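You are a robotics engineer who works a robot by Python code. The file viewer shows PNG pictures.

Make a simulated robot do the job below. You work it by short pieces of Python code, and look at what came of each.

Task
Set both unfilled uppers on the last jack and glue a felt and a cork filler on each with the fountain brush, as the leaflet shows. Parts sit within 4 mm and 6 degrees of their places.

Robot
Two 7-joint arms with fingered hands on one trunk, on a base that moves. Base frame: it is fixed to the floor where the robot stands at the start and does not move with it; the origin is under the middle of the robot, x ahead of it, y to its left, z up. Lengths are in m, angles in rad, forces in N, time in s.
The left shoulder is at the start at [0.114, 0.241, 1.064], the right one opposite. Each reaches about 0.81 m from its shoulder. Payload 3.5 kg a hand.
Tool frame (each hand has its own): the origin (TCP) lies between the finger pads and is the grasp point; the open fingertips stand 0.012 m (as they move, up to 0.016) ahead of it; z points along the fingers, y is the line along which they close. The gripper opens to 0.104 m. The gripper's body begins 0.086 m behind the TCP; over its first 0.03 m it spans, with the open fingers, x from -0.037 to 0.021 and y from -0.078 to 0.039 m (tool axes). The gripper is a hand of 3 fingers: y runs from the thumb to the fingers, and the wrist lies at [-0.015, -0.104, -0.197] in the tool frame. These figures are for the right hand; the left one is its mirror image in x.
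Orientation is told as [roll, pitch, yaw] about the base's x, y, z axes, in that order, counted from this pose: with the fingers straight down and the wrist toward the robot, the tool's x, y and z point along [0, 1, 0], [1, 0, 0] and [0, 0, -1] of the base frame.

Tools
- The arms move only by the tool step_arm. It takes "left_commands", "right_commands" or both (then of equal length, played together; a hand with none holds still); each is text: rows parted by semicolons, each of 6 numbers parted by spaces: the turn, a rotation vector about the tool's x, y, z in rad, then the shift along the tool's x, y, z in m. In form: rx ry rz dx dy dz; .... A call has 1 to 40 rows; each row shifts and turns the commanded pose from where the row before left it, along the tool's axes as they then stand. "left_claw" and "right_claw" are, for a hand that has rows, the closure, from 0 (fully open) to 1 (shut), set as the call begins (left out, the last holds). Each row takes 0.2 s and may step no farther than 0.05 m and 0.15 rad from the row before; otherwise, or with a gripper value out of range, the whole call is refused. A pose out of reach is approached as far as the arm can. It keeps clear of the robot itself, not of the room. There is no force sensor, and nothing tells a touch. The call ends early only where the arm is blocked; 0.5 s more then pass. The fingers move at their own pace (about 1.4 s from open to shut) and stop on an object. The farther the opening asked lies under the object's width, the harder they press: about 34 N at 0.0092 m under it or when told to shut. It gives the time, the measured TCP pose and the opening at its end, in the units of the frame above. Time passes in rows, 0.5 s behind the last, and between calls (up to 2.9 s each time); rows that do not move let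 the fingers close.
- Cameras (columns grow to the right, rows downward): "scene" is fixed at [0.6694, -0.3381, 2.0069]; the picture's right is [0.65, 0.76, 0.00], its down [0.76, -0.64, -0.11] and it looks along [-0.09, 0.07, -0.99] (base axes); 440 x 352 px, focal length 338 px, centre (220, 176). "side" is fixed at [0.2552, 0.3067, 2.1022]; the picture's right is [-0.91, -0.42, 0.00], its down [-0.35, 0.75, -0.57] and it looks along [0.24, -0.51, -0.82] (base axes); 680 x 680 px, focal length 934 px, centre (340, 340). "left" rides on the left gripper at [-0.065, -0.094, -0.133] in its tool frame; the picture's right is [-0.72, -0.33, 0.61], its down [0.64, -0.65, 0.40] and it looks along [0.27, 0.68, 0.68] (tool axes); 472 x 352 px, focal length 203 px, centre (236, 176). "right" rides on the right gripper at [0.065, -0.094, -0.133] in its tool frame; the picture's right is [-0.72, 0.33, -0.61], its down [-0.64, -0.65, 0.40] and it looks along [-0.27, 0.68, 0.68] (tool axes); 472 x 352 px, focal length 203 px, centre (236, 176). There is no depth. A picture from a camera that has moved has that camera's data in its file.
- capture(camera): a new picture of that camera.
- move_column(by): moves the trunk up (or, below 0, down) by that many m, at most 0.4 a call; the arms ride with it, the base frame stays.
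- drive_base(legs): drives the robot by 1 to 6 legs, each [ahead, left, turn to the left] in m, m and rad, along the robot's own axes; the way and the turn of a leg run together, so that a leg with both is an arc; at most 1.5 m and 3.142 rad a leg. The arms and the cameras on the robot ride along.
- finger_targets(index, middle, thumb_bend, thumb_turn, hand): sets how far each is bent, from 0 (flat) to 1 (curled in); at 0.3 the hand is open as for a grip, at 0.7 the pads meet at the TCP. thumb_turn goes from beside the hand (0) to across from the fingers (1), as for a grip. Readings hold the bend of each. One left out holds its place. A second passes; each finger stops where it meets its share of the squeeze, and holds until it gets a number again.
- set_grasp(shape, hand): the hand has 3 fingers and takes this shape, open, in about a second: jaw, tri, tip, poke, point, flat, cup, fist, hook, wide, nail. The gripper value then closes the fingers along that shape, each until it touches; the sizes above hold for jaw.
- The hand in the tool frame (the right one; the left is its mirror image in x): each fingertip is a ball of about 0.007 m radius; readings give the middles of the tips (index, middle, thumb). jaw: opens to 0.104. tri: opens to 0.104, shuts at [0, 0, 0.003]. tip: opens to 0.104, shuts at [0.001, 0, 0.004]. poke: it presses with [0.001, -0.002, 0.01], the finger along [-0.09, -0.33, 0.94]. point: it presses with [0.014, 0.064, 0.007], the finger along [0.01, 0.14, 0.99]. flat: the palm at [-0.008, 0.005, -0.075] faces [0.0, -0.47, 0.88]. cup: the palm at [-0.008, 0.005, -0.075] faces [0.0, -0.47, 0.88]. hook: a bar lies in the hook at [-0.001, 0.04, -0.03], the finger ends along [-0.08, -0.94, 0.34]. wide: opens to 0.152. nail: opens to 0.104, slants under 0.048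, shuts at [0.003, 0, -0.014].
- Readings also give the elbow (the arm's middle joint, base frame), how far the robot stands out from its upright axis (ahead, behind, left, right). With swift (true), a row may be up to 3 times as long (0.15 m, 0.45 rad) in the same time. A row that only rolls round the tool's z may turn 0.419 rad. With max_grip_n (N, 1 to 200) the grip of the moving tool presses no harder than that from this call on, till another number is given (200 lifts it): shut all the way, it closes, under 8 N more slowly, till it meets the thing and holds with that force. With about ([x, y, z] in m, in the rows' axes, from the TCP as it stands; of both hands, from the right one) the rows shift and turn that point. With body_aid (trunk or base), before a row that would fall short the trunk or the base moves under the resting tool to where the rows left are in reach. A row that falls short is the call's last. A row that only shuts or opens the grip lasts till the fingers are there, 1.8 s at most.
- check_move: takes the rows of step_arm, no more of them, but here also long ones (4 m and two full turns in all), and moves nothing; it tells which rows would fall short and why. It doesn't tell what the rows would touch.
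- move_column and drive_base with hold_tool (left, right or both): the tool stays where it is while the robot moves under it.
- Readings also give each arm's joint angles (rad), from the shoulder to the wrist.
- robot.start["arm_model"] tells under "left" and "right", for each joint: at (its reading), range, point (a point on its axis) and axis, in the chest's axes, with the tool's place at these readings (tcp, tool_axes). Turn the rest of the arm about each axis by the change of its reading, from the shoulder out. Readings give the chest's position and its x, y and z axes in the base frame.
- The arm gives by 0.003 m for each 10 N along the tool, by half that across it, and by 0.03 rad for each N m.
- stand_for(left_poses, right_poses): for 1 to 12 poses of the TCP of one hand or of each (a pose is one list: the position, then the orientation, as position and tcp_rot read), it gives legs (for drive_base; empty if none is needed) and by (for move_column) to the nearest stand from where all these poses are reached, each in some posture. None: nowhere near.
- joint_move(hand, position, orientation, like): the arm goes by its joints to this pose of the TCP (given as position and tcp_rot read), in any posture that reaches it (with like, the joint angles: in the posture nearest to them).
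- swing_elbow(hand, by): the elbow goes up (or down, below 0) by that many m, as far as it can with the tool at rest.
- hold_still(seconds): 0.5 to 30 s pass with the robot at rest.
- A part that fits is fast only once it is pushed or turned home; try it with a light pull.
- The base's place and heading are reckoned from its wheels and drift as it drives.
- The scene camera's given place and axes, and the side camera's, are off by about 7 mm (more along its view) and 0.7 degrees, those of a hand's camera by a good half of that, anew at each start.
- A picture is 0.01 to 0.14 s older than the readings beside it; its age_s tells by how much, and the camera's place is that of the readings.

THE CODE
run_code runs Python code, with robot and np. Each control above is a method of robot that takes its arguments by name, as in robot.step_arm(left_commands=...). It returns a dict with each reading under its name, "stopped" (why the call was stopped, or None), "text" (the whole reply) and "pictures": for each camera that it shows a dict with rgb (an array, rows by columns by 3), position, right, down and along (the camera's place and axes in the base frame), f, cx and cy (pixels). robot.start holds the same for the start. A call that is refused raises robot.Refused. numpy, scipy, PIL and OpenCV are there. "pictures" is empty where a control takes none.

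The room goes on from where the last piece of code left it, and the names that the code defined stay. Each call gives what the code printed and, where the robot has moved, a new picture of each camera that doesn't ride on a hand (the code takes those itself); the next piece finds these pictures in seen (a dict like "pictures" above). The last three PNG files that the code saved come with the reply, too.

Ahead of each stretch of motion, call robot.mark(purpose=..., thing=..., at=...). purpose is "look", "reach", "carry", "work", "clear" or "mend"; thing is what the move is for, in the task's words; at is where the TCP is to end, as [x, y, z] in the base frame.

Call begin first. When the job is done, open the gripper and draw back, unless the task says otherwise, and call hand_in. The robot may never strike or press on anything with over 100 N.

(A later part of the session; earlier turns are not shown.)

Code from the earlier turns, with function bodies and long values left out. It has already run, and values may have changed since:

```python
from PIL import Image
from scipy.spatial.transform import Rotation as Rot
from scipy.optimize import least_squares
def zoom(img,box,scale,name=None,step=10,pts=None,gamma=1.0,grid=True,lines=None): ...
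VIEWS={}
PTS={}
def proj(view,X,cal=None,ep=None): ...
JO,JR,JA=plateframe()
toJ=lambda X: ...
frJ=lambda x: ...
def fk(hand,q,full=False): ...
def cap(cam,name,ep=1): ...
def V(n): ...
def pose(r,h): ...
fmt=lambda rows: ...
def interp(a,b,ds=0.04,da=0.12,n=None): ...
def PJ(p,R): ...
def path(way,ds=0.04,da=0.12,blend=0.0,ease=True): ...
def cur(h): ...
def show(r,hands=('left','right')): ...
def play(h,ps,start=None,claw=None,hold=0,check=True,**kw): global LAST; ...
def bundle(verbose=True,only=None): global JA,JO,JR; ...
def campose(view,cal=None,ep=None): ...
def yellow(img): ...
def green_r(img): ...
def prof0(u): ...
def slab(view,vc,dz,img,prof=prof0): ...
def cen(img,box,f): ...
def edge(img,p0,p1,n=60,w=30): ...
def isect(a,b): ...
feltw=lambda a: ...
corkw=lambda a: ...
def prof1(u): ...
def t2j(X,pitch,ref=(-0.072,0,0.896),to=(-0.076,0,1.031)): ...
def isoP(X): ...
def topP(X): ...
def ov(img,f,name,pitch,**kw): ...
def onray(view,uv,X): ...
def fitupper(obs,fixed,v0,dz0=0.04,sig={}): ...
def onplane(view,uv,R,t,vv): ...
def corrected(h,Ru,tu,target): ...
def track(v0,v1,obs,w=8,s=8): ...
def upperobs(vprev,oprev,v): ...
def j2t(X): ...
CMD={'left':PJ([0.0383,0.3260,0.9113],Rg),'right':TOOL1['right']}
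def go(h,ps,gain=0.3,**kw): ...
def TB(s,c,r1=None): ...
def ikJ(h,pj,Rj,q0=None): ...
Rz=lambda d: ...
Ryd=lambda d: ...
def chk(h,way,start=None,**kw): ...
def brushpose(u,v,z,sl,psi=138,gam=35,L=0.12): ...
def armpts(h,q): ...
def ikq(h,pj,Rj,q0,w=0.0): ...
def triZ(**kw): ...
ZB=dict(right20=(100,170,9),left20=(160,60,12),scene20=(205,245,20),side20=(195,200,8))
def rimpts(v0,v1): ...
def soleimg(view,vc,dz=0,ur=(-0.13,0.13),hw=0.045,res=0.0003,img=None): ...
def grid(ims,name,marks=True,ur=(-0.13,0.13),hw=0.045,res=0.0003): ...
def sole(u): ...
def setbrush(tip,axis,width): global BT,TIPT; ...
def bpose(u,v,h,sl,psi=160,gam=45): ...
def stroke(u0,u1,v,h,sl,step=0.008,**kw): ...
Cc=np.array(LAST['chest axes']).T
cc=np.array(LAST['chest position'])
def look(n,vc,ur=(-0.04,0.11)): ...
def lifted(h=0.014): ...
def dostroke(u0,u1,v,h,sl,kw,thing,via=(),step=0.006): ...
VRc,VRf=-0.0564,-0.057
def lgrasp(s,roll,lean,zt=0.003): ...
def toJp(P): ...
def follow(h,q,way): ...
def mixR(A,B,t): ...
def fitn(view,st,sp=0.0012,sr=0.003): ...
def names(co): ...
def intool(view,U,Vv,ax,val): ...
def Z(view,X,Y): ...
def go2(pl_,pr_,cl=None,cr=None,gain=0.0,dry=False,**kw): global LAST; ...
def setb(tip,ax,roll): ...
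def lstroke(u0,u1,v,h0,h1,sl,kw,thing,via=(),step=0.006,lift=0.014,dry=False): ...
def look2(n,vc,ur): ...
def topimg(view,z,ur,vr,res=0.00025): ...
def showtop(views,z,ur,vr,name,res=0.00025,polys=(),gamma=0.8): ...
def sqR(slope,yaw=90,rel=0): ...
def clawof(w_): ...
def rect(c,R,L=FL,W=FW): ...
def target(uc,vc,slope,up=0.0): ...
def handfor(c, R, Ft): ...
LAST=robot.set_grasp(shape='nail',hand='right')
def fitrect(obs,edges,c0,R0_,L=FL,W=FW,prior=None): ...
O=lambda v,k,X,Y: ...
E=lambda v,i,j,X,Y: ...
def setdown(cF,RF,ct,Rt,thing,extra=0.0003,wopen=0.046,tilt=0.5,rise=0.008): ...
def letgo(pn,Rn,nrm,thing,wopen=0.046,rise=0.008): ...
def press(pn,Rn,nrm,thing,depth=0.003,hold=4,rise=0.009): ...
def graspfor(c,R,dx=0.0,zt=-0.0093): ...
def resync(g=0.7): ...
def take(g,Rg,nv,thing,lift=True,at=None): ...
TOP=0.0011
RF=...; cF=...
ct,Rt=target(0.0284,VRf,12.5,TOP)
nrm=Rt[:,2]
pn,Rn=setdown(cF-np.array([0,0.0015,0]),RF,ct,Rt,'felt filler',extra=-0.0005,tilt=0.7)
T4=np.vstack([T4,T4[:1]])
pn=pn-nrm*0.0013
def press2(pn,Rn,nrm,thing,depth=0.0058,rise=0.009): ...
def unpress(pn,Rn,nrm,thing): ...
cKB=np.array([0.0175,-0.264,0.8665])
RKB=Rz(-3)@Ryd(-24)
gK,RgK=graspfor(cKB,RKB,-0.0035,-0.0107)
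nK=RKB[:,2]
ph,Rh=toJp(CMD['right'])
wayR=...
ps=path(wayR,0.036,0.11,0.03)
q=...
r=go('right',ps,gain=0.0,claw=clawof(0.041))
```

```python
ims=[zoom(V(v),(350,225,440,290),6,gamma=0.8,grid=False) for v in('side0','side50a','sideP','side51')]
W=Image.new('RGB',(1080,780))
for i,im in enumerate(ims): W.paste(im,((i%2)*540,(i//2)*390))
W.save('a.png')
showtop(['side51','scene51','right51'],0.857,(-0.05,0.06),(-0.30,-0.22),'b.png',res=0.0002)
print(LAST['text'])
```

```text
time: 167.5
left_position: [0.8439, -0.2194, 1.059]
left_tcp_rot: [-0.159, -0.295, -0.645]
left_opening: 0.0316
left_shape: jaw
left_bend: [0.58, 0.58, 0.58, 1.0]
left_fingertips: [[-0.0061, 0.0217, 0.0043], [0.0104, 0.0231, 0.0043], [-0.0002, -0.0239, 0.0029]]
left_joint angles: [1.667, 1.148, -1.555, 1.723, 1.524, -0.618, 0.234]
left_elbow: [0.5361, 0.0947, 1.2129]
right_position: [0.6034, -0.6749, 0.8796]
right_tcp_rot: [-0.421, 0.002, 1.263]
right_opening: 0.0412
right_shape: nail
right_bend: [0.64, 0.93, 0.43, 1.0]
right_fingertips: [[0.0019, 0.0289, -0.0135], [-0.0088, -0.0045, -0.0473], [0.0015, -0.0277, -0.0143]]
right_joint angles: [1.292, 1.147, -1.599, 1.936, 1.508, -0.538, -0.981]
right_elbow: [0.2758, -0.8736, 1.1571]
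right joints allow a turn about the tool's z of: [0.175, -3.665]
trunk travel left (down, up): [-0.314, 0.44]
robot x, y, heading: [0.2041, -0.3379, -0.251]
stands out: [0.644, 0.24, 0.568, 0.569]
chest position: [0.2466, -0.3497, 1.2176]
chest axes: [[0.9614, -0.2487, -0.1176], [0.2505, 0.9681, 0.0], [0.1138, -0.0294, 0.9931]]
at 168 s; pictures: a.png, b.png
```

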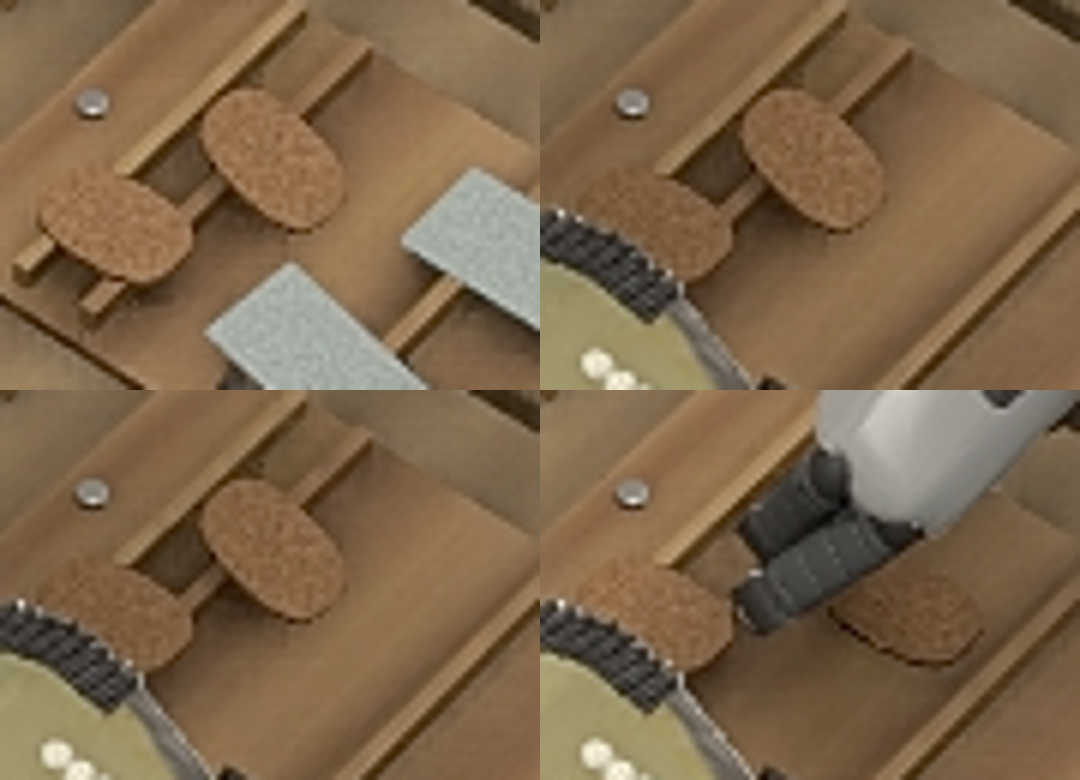

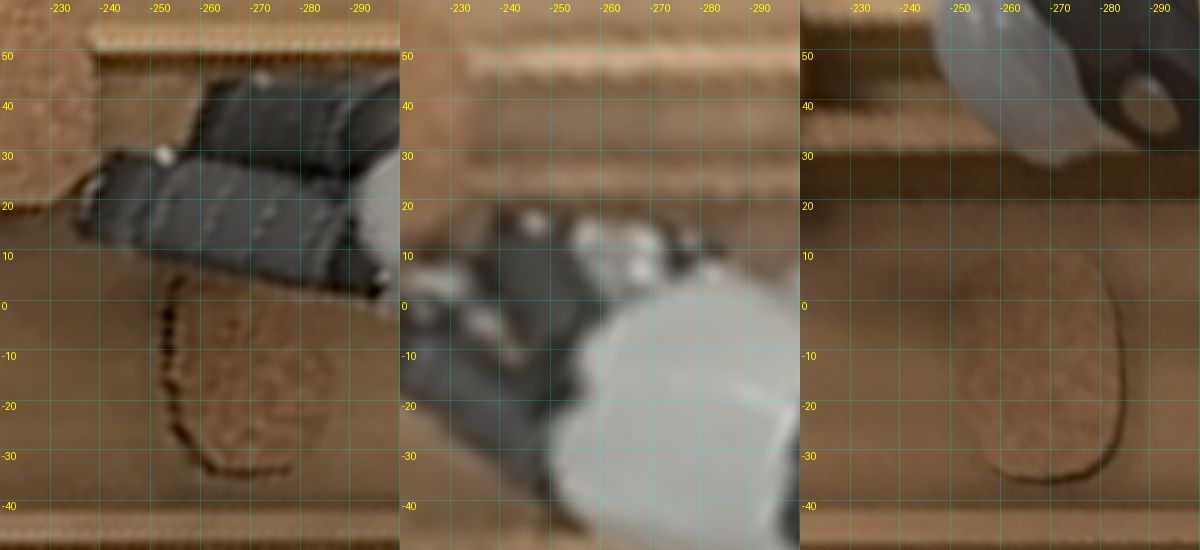

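```python
ks=['tsN','tsF','sNR','cNR','tNL','tFL','railN','railNL']
ZB['r51']=None
zoom(V('right51'),(60,40,330,330),3.8,'a.png',gamma=0.6,step=20,pts=[proj('right51',PTS[k])-0.5 for k in ks]); print({k:proj('right51',PTS[k]).round(1) for k in ks})
def stretch(img,box,s,name,lines=None):
    x0,y0,x1,y1=box; a=img[y0:y1,x0:x1].astype(float); ch=a[...,0]/(a[...,1]+1); lo,hi=np.percentile(ch,[3,97])
    g=np.zeros(img.shape); g[y0:y1,x0:x1]=np.clip((ch-lo)/(hi-lo),0,1)[...,None]*130+a*0.8
    return zoom(np.clip(g,0,255).astype(np.uint8),box,s,name,lines=lines,step=5)
ZB['right51']=(170,172,14); stretch(V('right51'),(170,172,230,238),14,'b.png')
ZB['side51']=(390,245,22); stretch(V('side51'),(390,245,432,278),22,'c.png')
```

```text
{'tsN': array([116.1,  72. ]), 'tsF': array([246.9, 243.3]), 'sNR': array([220.7,  25.3]), 'cNR': array([208.2,  16.5]), 'tNL': array([163.2,  28.2]), 'tFL': array([260.9, 202.2]), 'railN': array([ 40.1, 154.5]), 'railNL': array([186.6,  56.4])}
at 168 s; pictures: a.png, b.png, c.png
```

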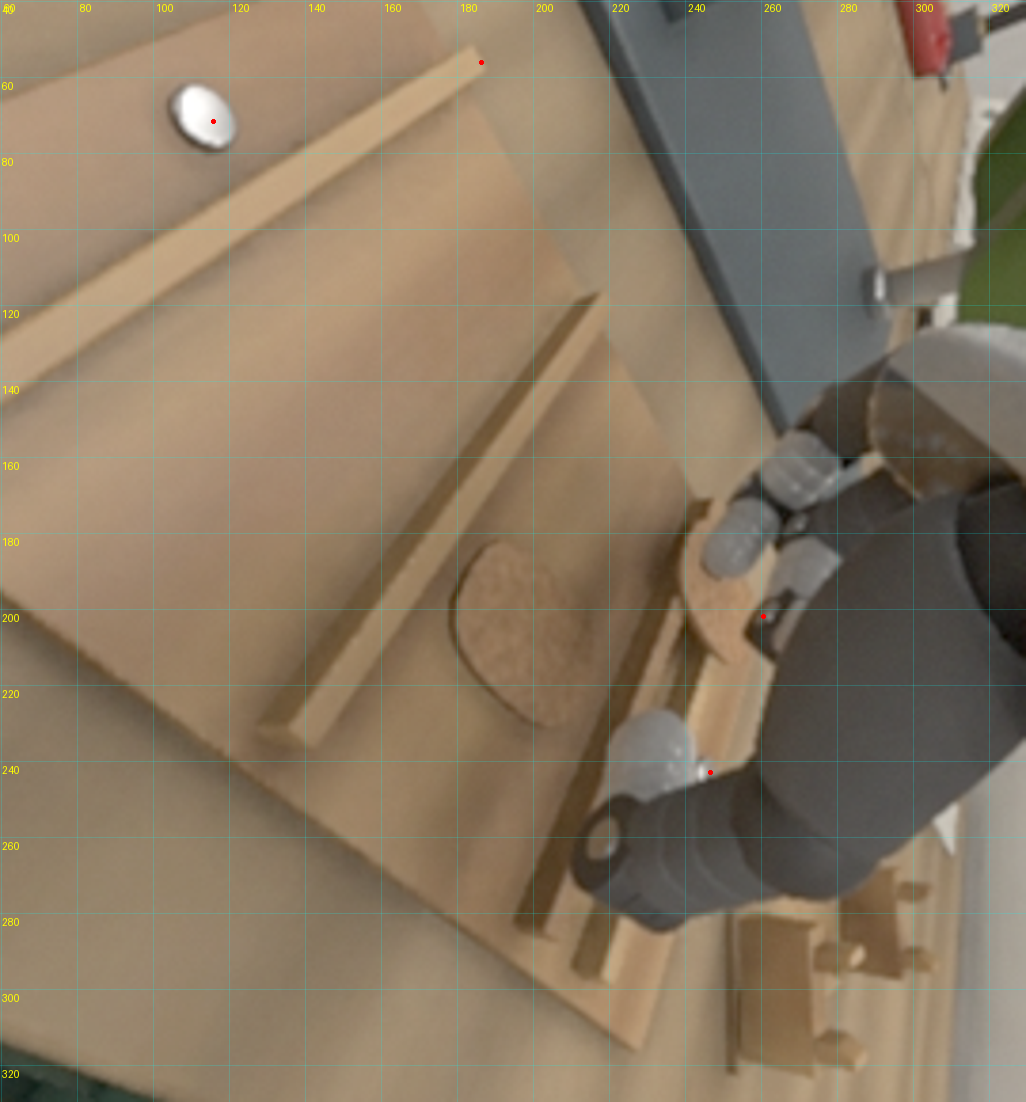

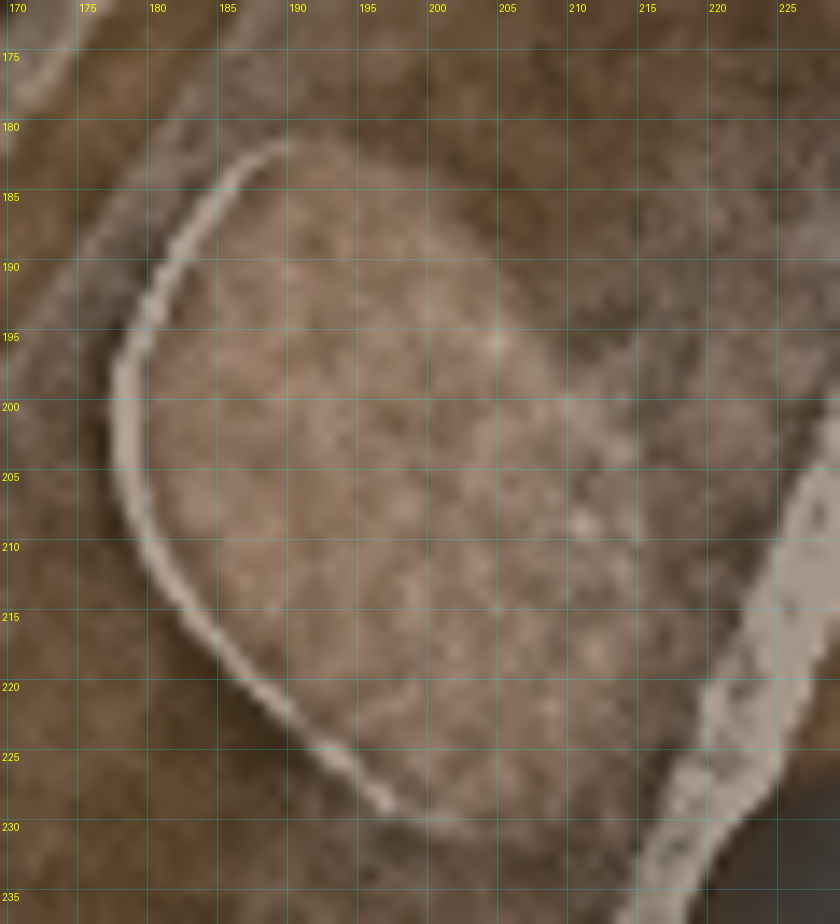

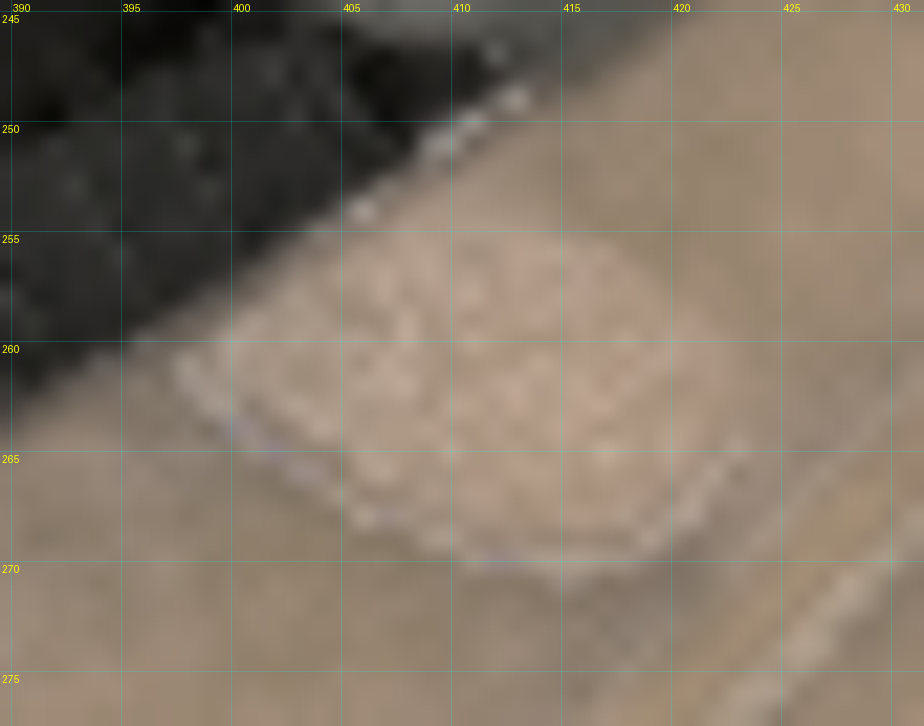

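```python
fitn('right51',{'tsN':(60+203/3.8,40+117/3.8),'railNL':(60+478/3.8,40+56/3.8),'tsF':(245.2,242.8)})
pr,Rr=toJp(cur('right')); print(pr+VIEWS['right51']['n'][:3]@JR,toJp(CMD['right'])[0])
KS=[0.0235,0.0162,2.7,0.002]   # half length, half width, exponent, thickness
def oval(c,R,S=None,dz=0,n=240):
    a,b,e,th=S if S is not None else KS; t=np.linspace(0,2*np.pi,n+1); r=(np.abs(np.cos(t)/a)**e+np.abs(np.sin(t)/b)**e)**(-1/e)
    return c+np.stack([r*np.cos(t),r*np.sin(t),np.full(n+1,dz)],1)@R.T
def fitoval(P,c0,R0_,shape=False,pt=0.3,pz=0.02):
    "P: (view,level,[(U,V)..]); level 0 top edge, 0.5 middle of the side, 1 bottom edge"
    def un(x): return c0+x[:3],Rot.from_rotvec(x[3:6]).as_matrix()@R0_,[KS[0]+x[6],KS[1]+x[7],KS[2]+x[8],KS[3]]
    def f(x):
        c,R,S=un(x); e=[]
        for v,lv,pts in P:
            Q=proj(v,frJ(oval(c,R,S,-lv*S[3]))); A,B=Q[:-1],Q[1:]; D=B-A; L2=(D**2).sum(1)
            for p in pts:
                t=np.clip(((p-A)*D).sum(1)/L2,0,1); dd=np.linalg.norm(A+t[:,None]*D-p,axis=1); k=dd.argmin()
                e.append(dd[k]*np.sign(D[k,0]*(p[1]-A[k,1])-D[k,1]*(p[0]-A[k,0]))/0.4)
        return np.concatenate([e,x[:2]/0.02,[x[2]/pz],x[3:5]/pt,[x[5]/0.5],x[6:8]/(0.003 if shape else 1e-6),[x[8]/(0.6 if shape else 1e-4)]])
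    r=least_squares(f,np.zeros(9),x_scale=[.001]*3+[.02]*3+[.001,.001,.1],loss='soft_l1',diff_step=None); c,R,S=un(r.x)
    print('centre',c.round(4),'yaw,slope,roll',Rot.from_matrix(R).as_euler('ZYX',degrees=True).round(1),np.round(S,4),'rms px',(np.sqrt(np.mean(r.fun[:-9]**2))*0.4).round(2))
    return c,R,S
PZ=lambda v,lv,pts:(v,lv,[np.array(Z(v,*p)) for p in pts])
P=[PZ('right51',0.5,[(232,184),(185,248),(150,310),(125,385),(127,460),(150,545),(195,620),(265,695),(330,752),(385,805)]),PZ('right51',0,[(330,141),(420,172),(480,235),(540,330),(645,500)]),
   PZ('side51',0.5,[(190,378),(232,428),(305,468),(375,517),(440,541),(505,559),(590,565),(655,540),(700,505),(735,448)]),PZ('side51',0,[(600,245),(690,310),(520,222)])]
cK,RK,S=fitoval(P,np.array([-0.0125,-0.268,0.858]),np.eye(3),shape=True,pt=0.01)
ZB['side0']=(345,232,16); zoom(V('side0'),(345,232,415,280),16,'a.png',gamma=0.8,step=5)
stretch(V('right51'),(170,172,230,238),14,'b.png',lines=[proj('right51',frJ(oval(cK,RK,S)))-0.5])
```

```text
shift J mm [0.8 0.5 0.5] deg [-0.05 -0.16 -0.04] [ 0.3 -0.4 -0.6  0.5  0.5  0.1]
[ 0.00785071 -0.26114216  0.88013174] [ 0.00841669 -0.26272287  0.88136884]
centre [-0.0123 -0.2687  0.8595] yaw,slope,roll [2.6 0.  0.4] [2.3200e-02 1.6000e-02 2.9077e+00 2.0000e-03] rms px 0.28
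at 168 s; pictures: a.png, b.png
```

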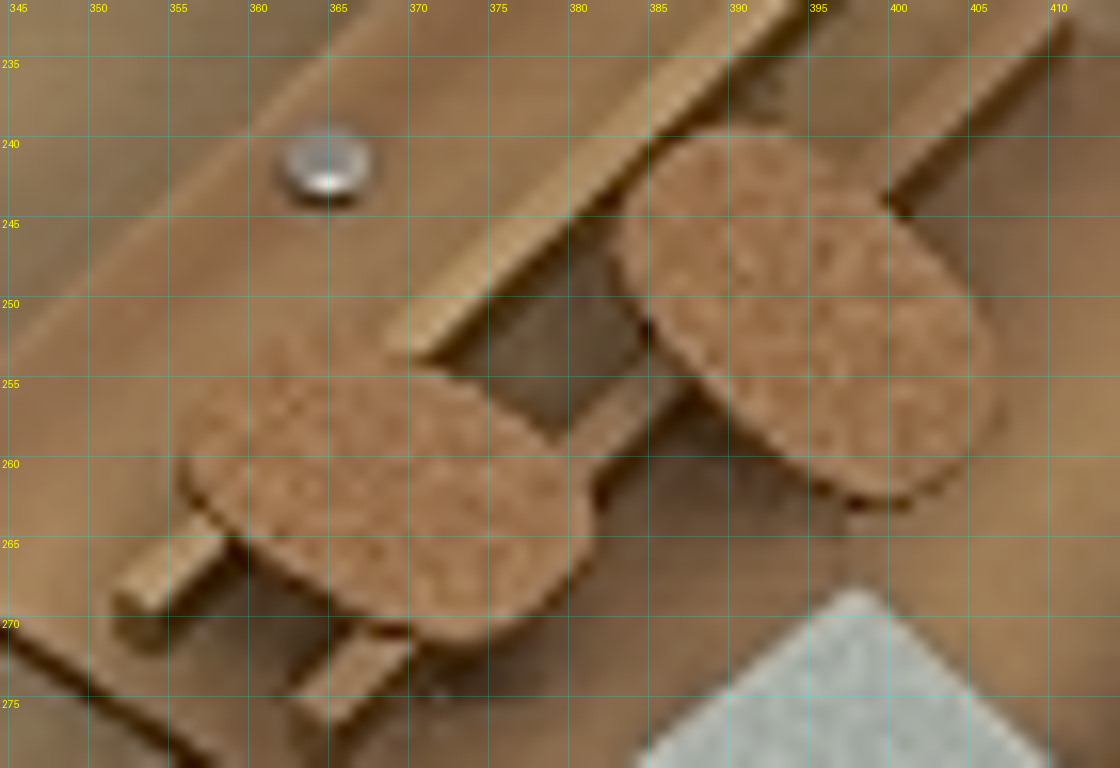

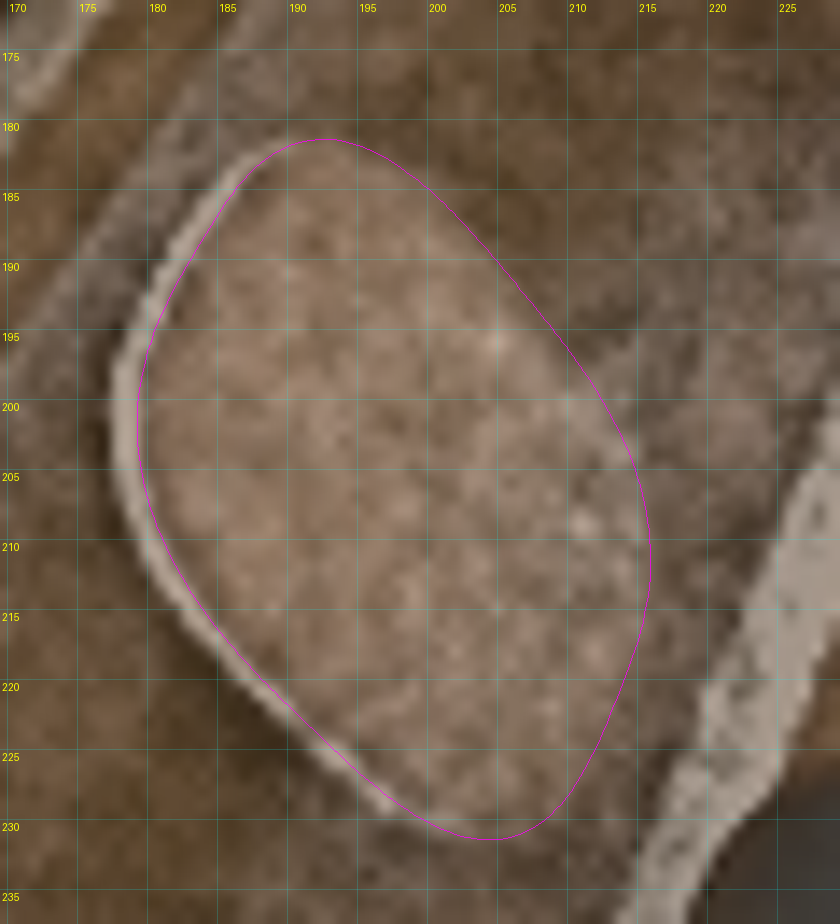

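```python
KS=[0.0232,0.0161,2.8,0.0025]
q=np.array(LAST['right_joint angles'])
def wristcyl(q,r=0.036,hl=0.038):
    p,R,pts,ax=fk('right',q,True); c=toJ(cc+Cc@pts[5]); a=JR.T@Cc@ax[5]; return c,a
c6,a6=wristcyl(q); print(c6,a6, toJp(cur('right'))[0]+toJp(cur('right'))[1]@[-0.015,-0.104,-0.197])
def circ(c,a,r):
    x=np.cross(a,[0,0,1]); x/=np.linalg.norm(x); y=np.cross(a,x); t=np.linspace(0,2*np.pi,40); return c+r*(np.outer(np.cos(t),x)+np.outer(np.sin(t),y))
cw=toJp(cur('right'))[0]+toJp(cur('right'))[1]@[-0.015,-0.104,-0.197]
Ls=[frJ(circ(cw+a6*s,a6,0.033)) for s in(-0.03,0.03)]+[frJ(np.array([[0.045,-0.413,0.86],[0.045,-0.413,1.10]]))]
zoom(V('side51'),(390,70,550,270),5.5,'a.png',gamma=0.8,lines=[proj('side51',L)-0.5 for L in Ls],step=20)
zoom(V('scene51'),(20,220,160,330),8,'b.png',gamma=0.8,lines=[proj('scene51',L)-0.5 for L in Ls],step=20)
```

```text
[-0.06668591 -0.36301171  1.0731062 ] [ 0.6775585  -0.70079892 -0.22282632] [-0.06506425 -0.36166325  1.06573583]
at 168 s; pictures: a.png, b.png
```

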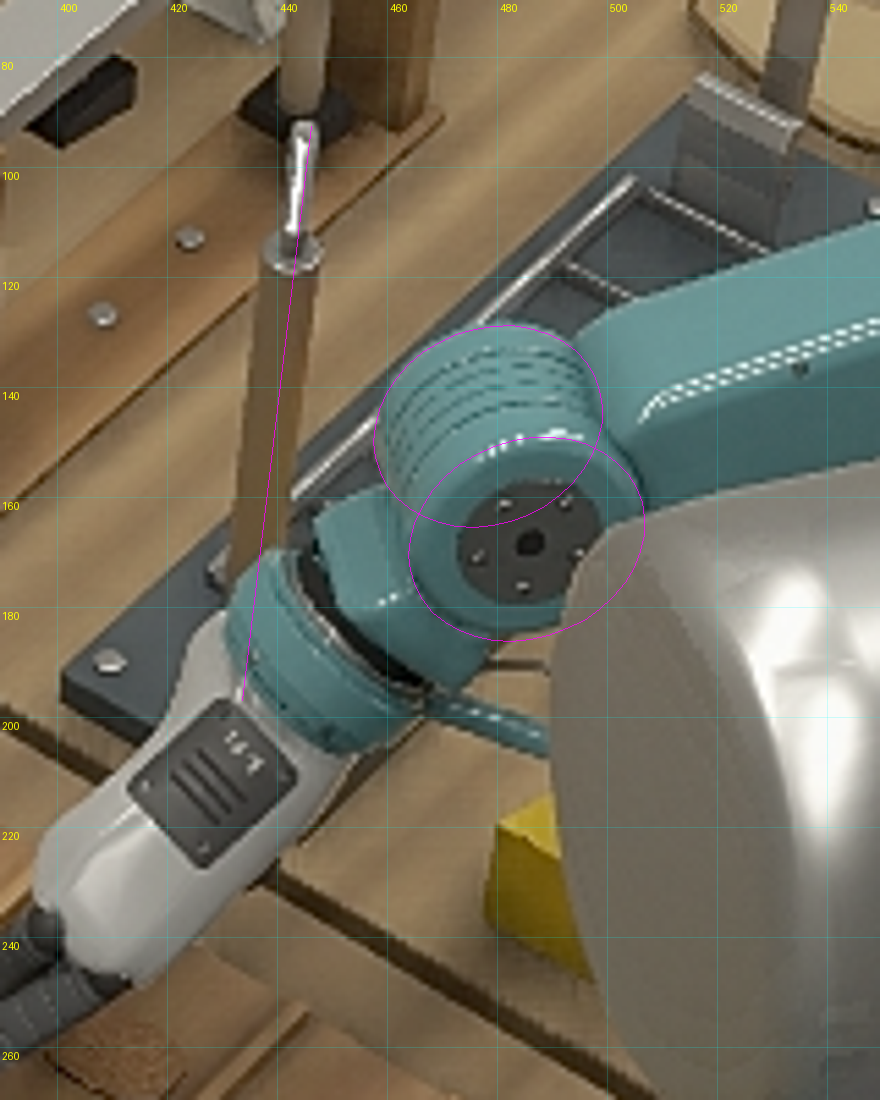

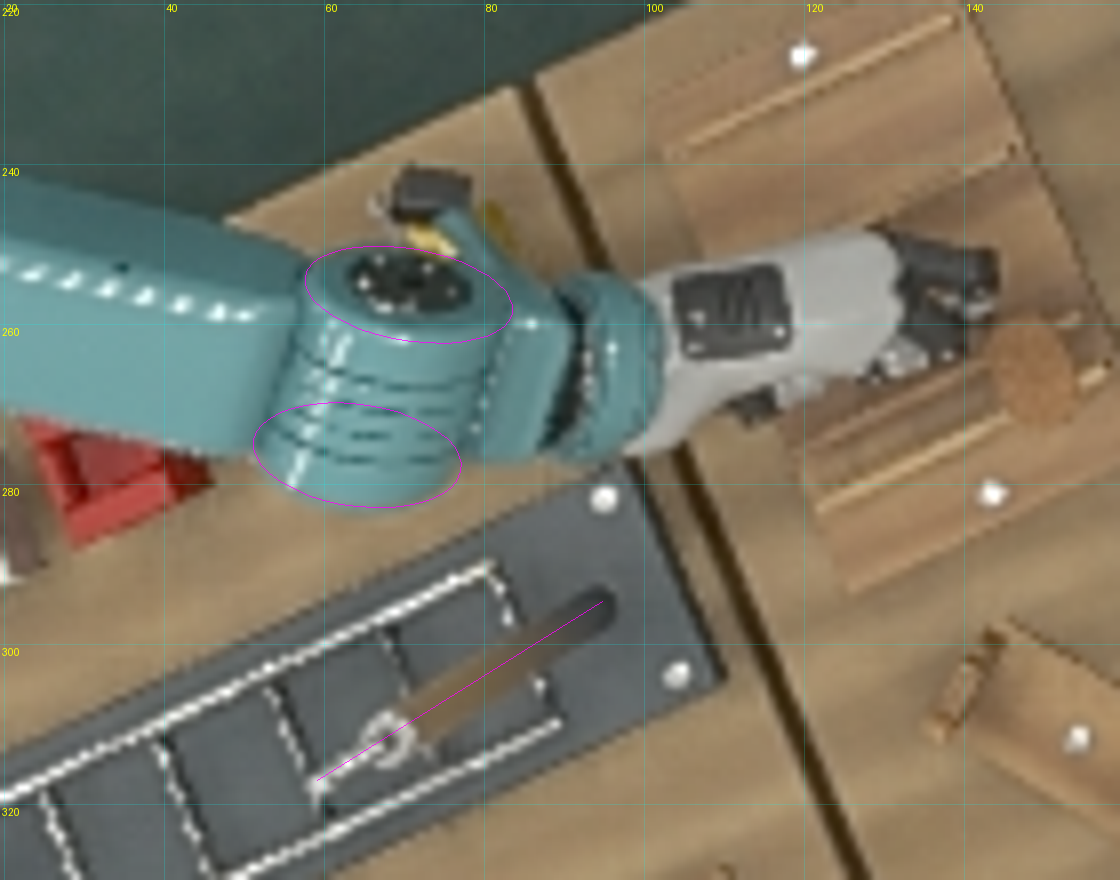

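```python
CMD['right']=(frJ(np.array([0.008,-0.2616,0.8804])),CMD['right'][1])
RgK=sqR(-4,90.5); 
gK=np.array([-0.0123,-0.2687,0.8590])-RgK@np.array([0.0016,-0.0003,-0.0105]); print(gK)
pc,Rc=toJp(CMD['right'])
ps=path([CMD['right'],PJ(gK+[-0.001,0,0.022],mixR(Rc,RgK,0.85)),PJ(gK+[0,0,0.006],RgK)],0.016,0.09,0.01)+[PJ(gK+[0,0,0.002],RgK),PJ(gK,RgK)]
print([toJ(p+R@[0,0,-0.006]).round(3) for p,R in ps])
robot.mark(purpose='reach',thing='cork filler',at=list(frJ(gK)))
r=go('right',ps,gain=0.0); print(r['right_fingertips'])
for c in ('right','side','scene'): cap(c,c+'52')
ZB['right52']=(190,160,10); zoom(V('right52'),(190,160,290,260),10,'a.png',gamma=0.6,lines=[proj('right52',frJ(oval(cK,RK)))-0.5])
zoom(V('side52'),(370,80,490,290),5,'b.png',gamma=0.8,step=20)
zoom(V('scene52'),(20,220,160,330),7,'c.png',gamma=0.8,step=20)
```

```text
[-0.00997413 -0.26838605  0.848637  ]
[array([ 0.003, -0.262,  0.885]), array([-0.001, -0.264,  0.882]), array([-0.005, -0.266,  0.88 ]), array([-0.01 , -0.268,  0.878]), array([-0.011, -0.268,  0.867]), array([-0.01 , -0.268,  0.861]), array([-0.01 , -0.268,  0.857]), array([-0.01 , -0.268,  0.855])]
stopped None t 169.7
right J [-0.0101 -0.2693  0.8497] rpyJ [-4.  -0.3 90.6] open 0.0412 q [1.265, 1.009, -1.55, 1.644, 1.929, -0.871, -1.239] elbow [-0.233 -0.517  1.141]
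[0.2041, -0.3379, -0.251] [0.2465, -0.3496, 1.2176]
err J mm [-0.1 -0.9  1.1] deg [ 0.32 -0.01  0.08]
[[0.0019, 0.0289, -0.0135], [-0.0088, -0.0045, -0.0473], [0.0015, -0.0277, -0.0143]]
at 170 s; pictures: scene, side, a.png, b.png, c.png
```

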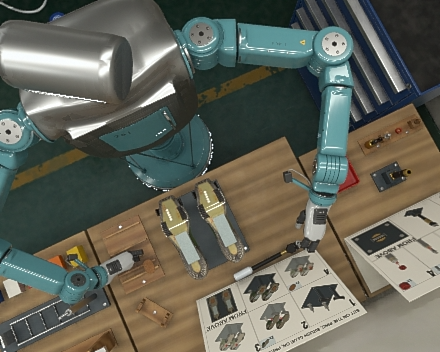

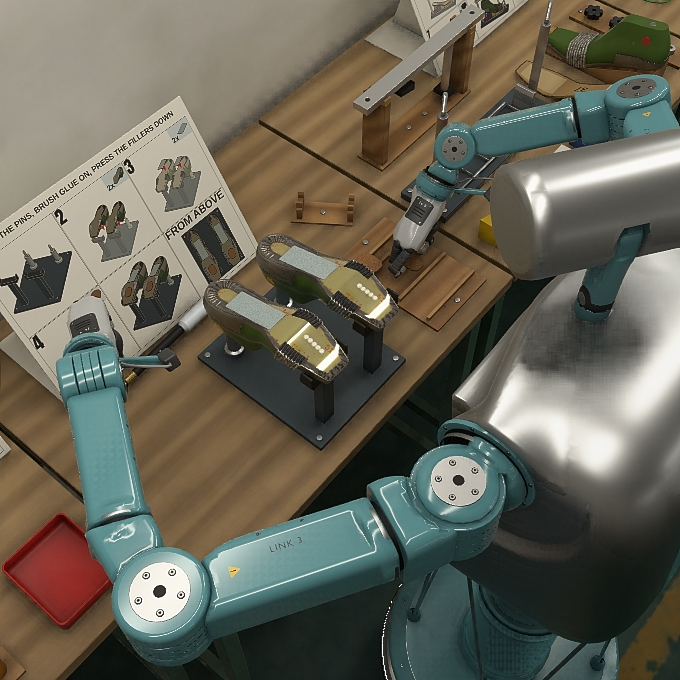

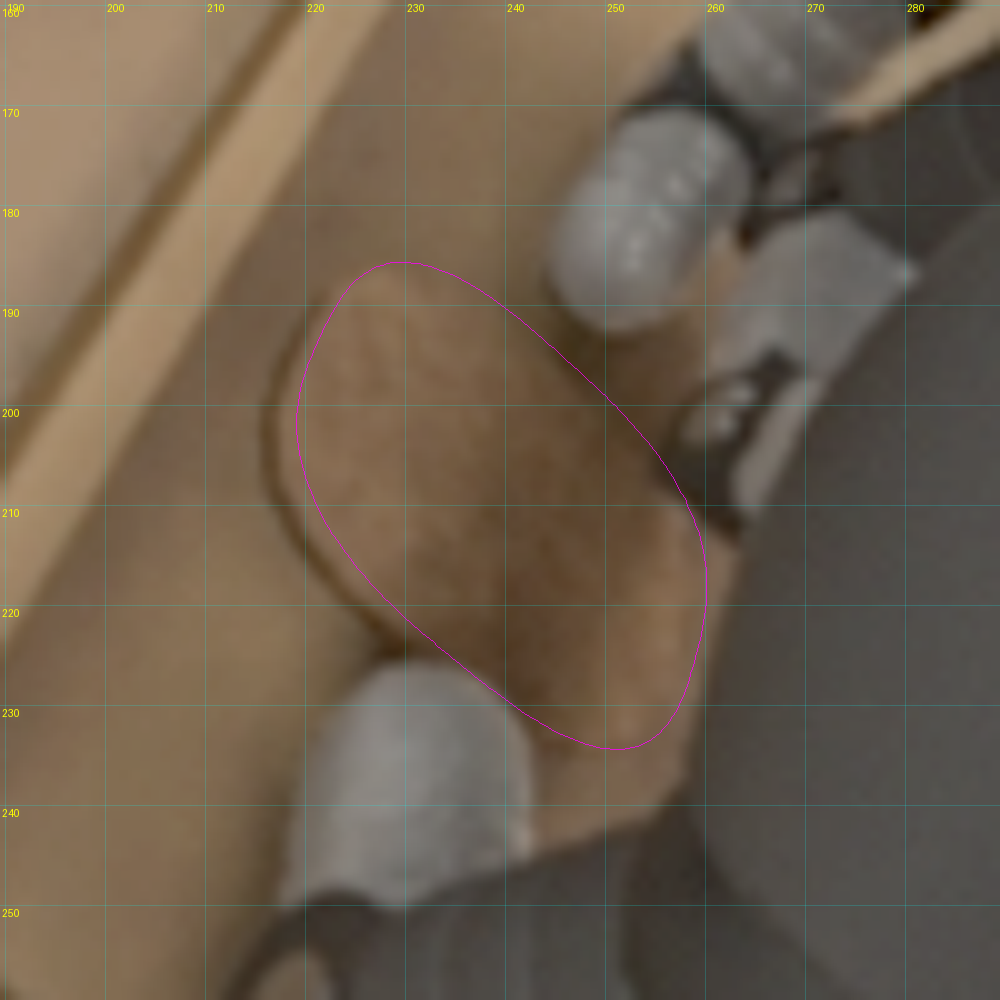

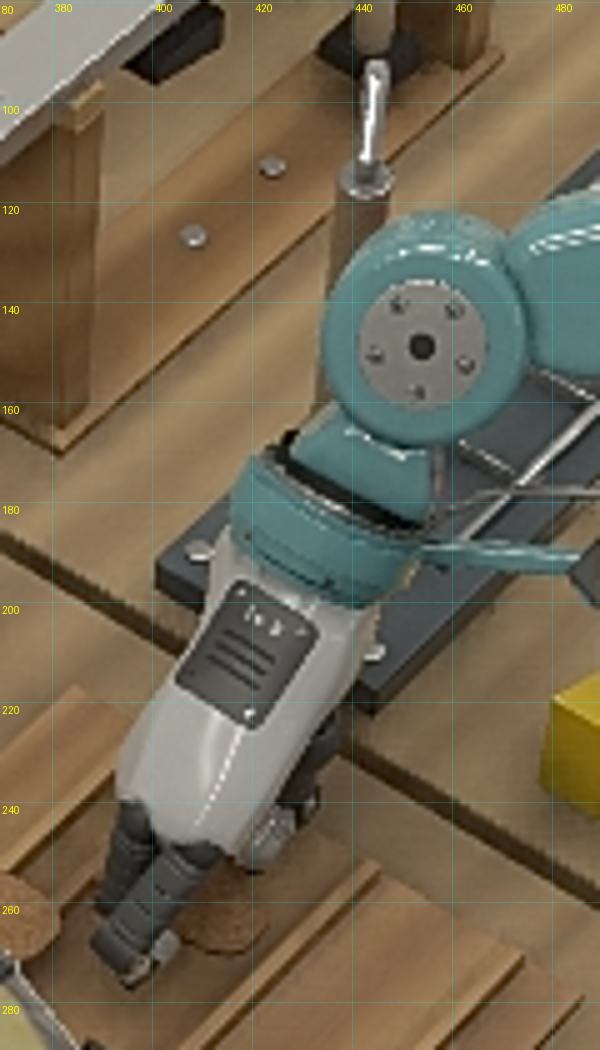

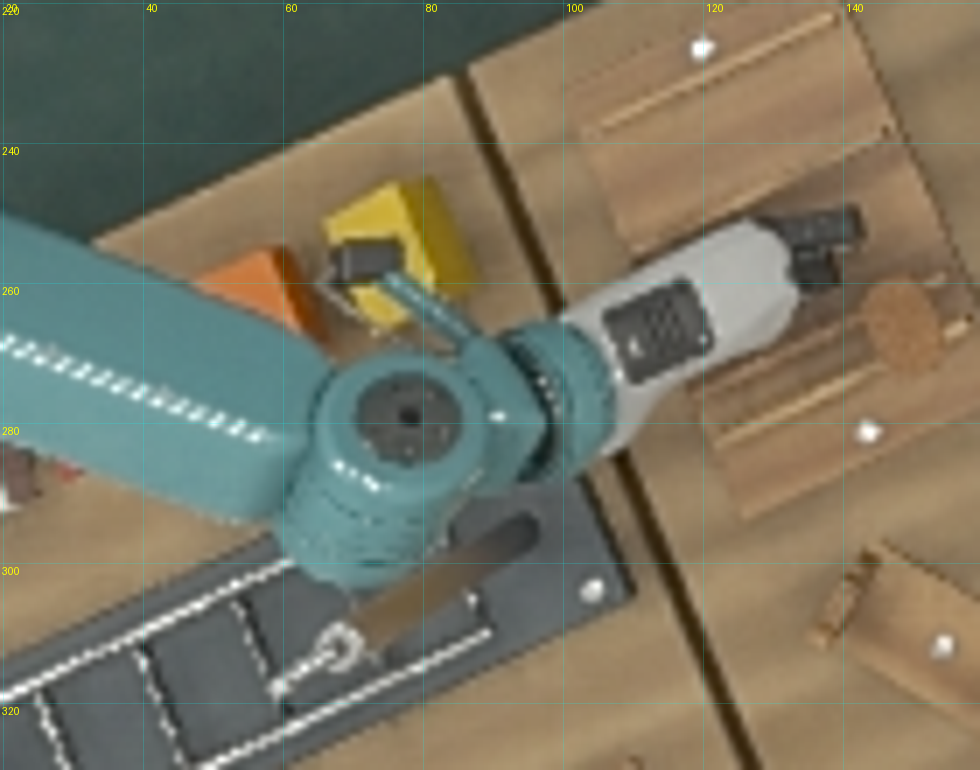

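```python
gK2=gK+[-0.0005,0,-0.0022]
robot.mark(purpose='reach',thing='cork filler',at=list(frJ(gK2)))
r=go('right',[PJ(gK2,RgK)],gain=0.0); print(r['right_fingertips'])
cap('right','rightT')
r=go('right',[],hold=1,claw=1.0,max_grip_n=5); ft=np.array(r['right_fingertips']); gap=ft[0,1]-ft[2,1]; print(ft,'gap',gap)
cap('right','rightU')
if 0.0395<gap<0.047:
    robot.mark(purpose='carry',thing='cork filler',at=list(frJ(np.array([-0.0757,VRc,1.028]))))
    r=go('right',[PJ(gK2+np.array([-0.05,0,1])*z,RgK) for z in(0.006,0.014,0.022,0.030)],gain=0.0); print(r['right_fingertips'],r['right_opening'])
for c in ('right','side'): cap(c,c+'53')
ZB['right53']=(190,160,10); zoom(V('right53'),(190,160,290,260),10,'a.png',gamma=0.6)
ZB['side53']=(380,225,16); zoom(V('side53'),(380,225,440,285),16,'b.png',gamma=0.7,step=5)
zoom(V('rightU'),(190,160,290,260),10,'c.png',gamma=0.6)
```

```text
stopped None t 170.2
right J [-0.01   -0.2691  0.8492] rpyJ [-4.  -0.4 90.6] open 0.0414 q [1.264, 1.007, -1.548, 1.641, 1.93, -0.871, -1.243] elbow [-0.232 -0.518  1.143]
[0.2041, -0.3379, -0.251] [0.2463, -0.3494, 1.2177]
err J mm [ 0.4 -0.7  2.8] deg [ 0.44 -0.01  0.08]
[[0.0019, 0.0289, -0.0135], [-0.0088, -0.0045, -0.0473], [0.0015, -0.0277, -0.0143]]
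stopped None t 170.9
right J [-0.0102 -0.2688  0.8493] rpyJ [-4.  -0.3 90.5] open 0.0308 q [1.262, 1.009, -1.546, 1.642, 1.93, -0.869, -1.243] elbow [-0.232 -0.518  1.143]
[0.2041, -0.3378, -0.251] [0.2464, -0.3493, 1.2176]
[[ 0.0017  0.0198 -0.0145]
 [-0.0088 -0.0045 -0.0473]
 [ 0.0019 -0.0229 -0.0147]] gap 0.0427
stopped None t 172.3
right J [-0.0118 -0.2698  0.8777] rpyJ [-4.  -0.1 90.6] open 0.0253 q [1.33, 1.042, -1.56, 1.698, 1.936, -0.902, -1.192] elbow [-0.232 -0.522  1.159]
[0.2041, -0.3379, -0.251] [0.2462, -0.3487, 1.219]
err J mm [ 0.2 -1.4  1.3] deg [ 0.15 -0.01  0.08]
[[0.002, 0.0194, -0.0129], [-0.009, -0.0046, -0.0555], [0.0014, -0.0221, -0.0139]] 0.0253
at 172 s; pictures: scene, side, a.png, b.png, c.png
```

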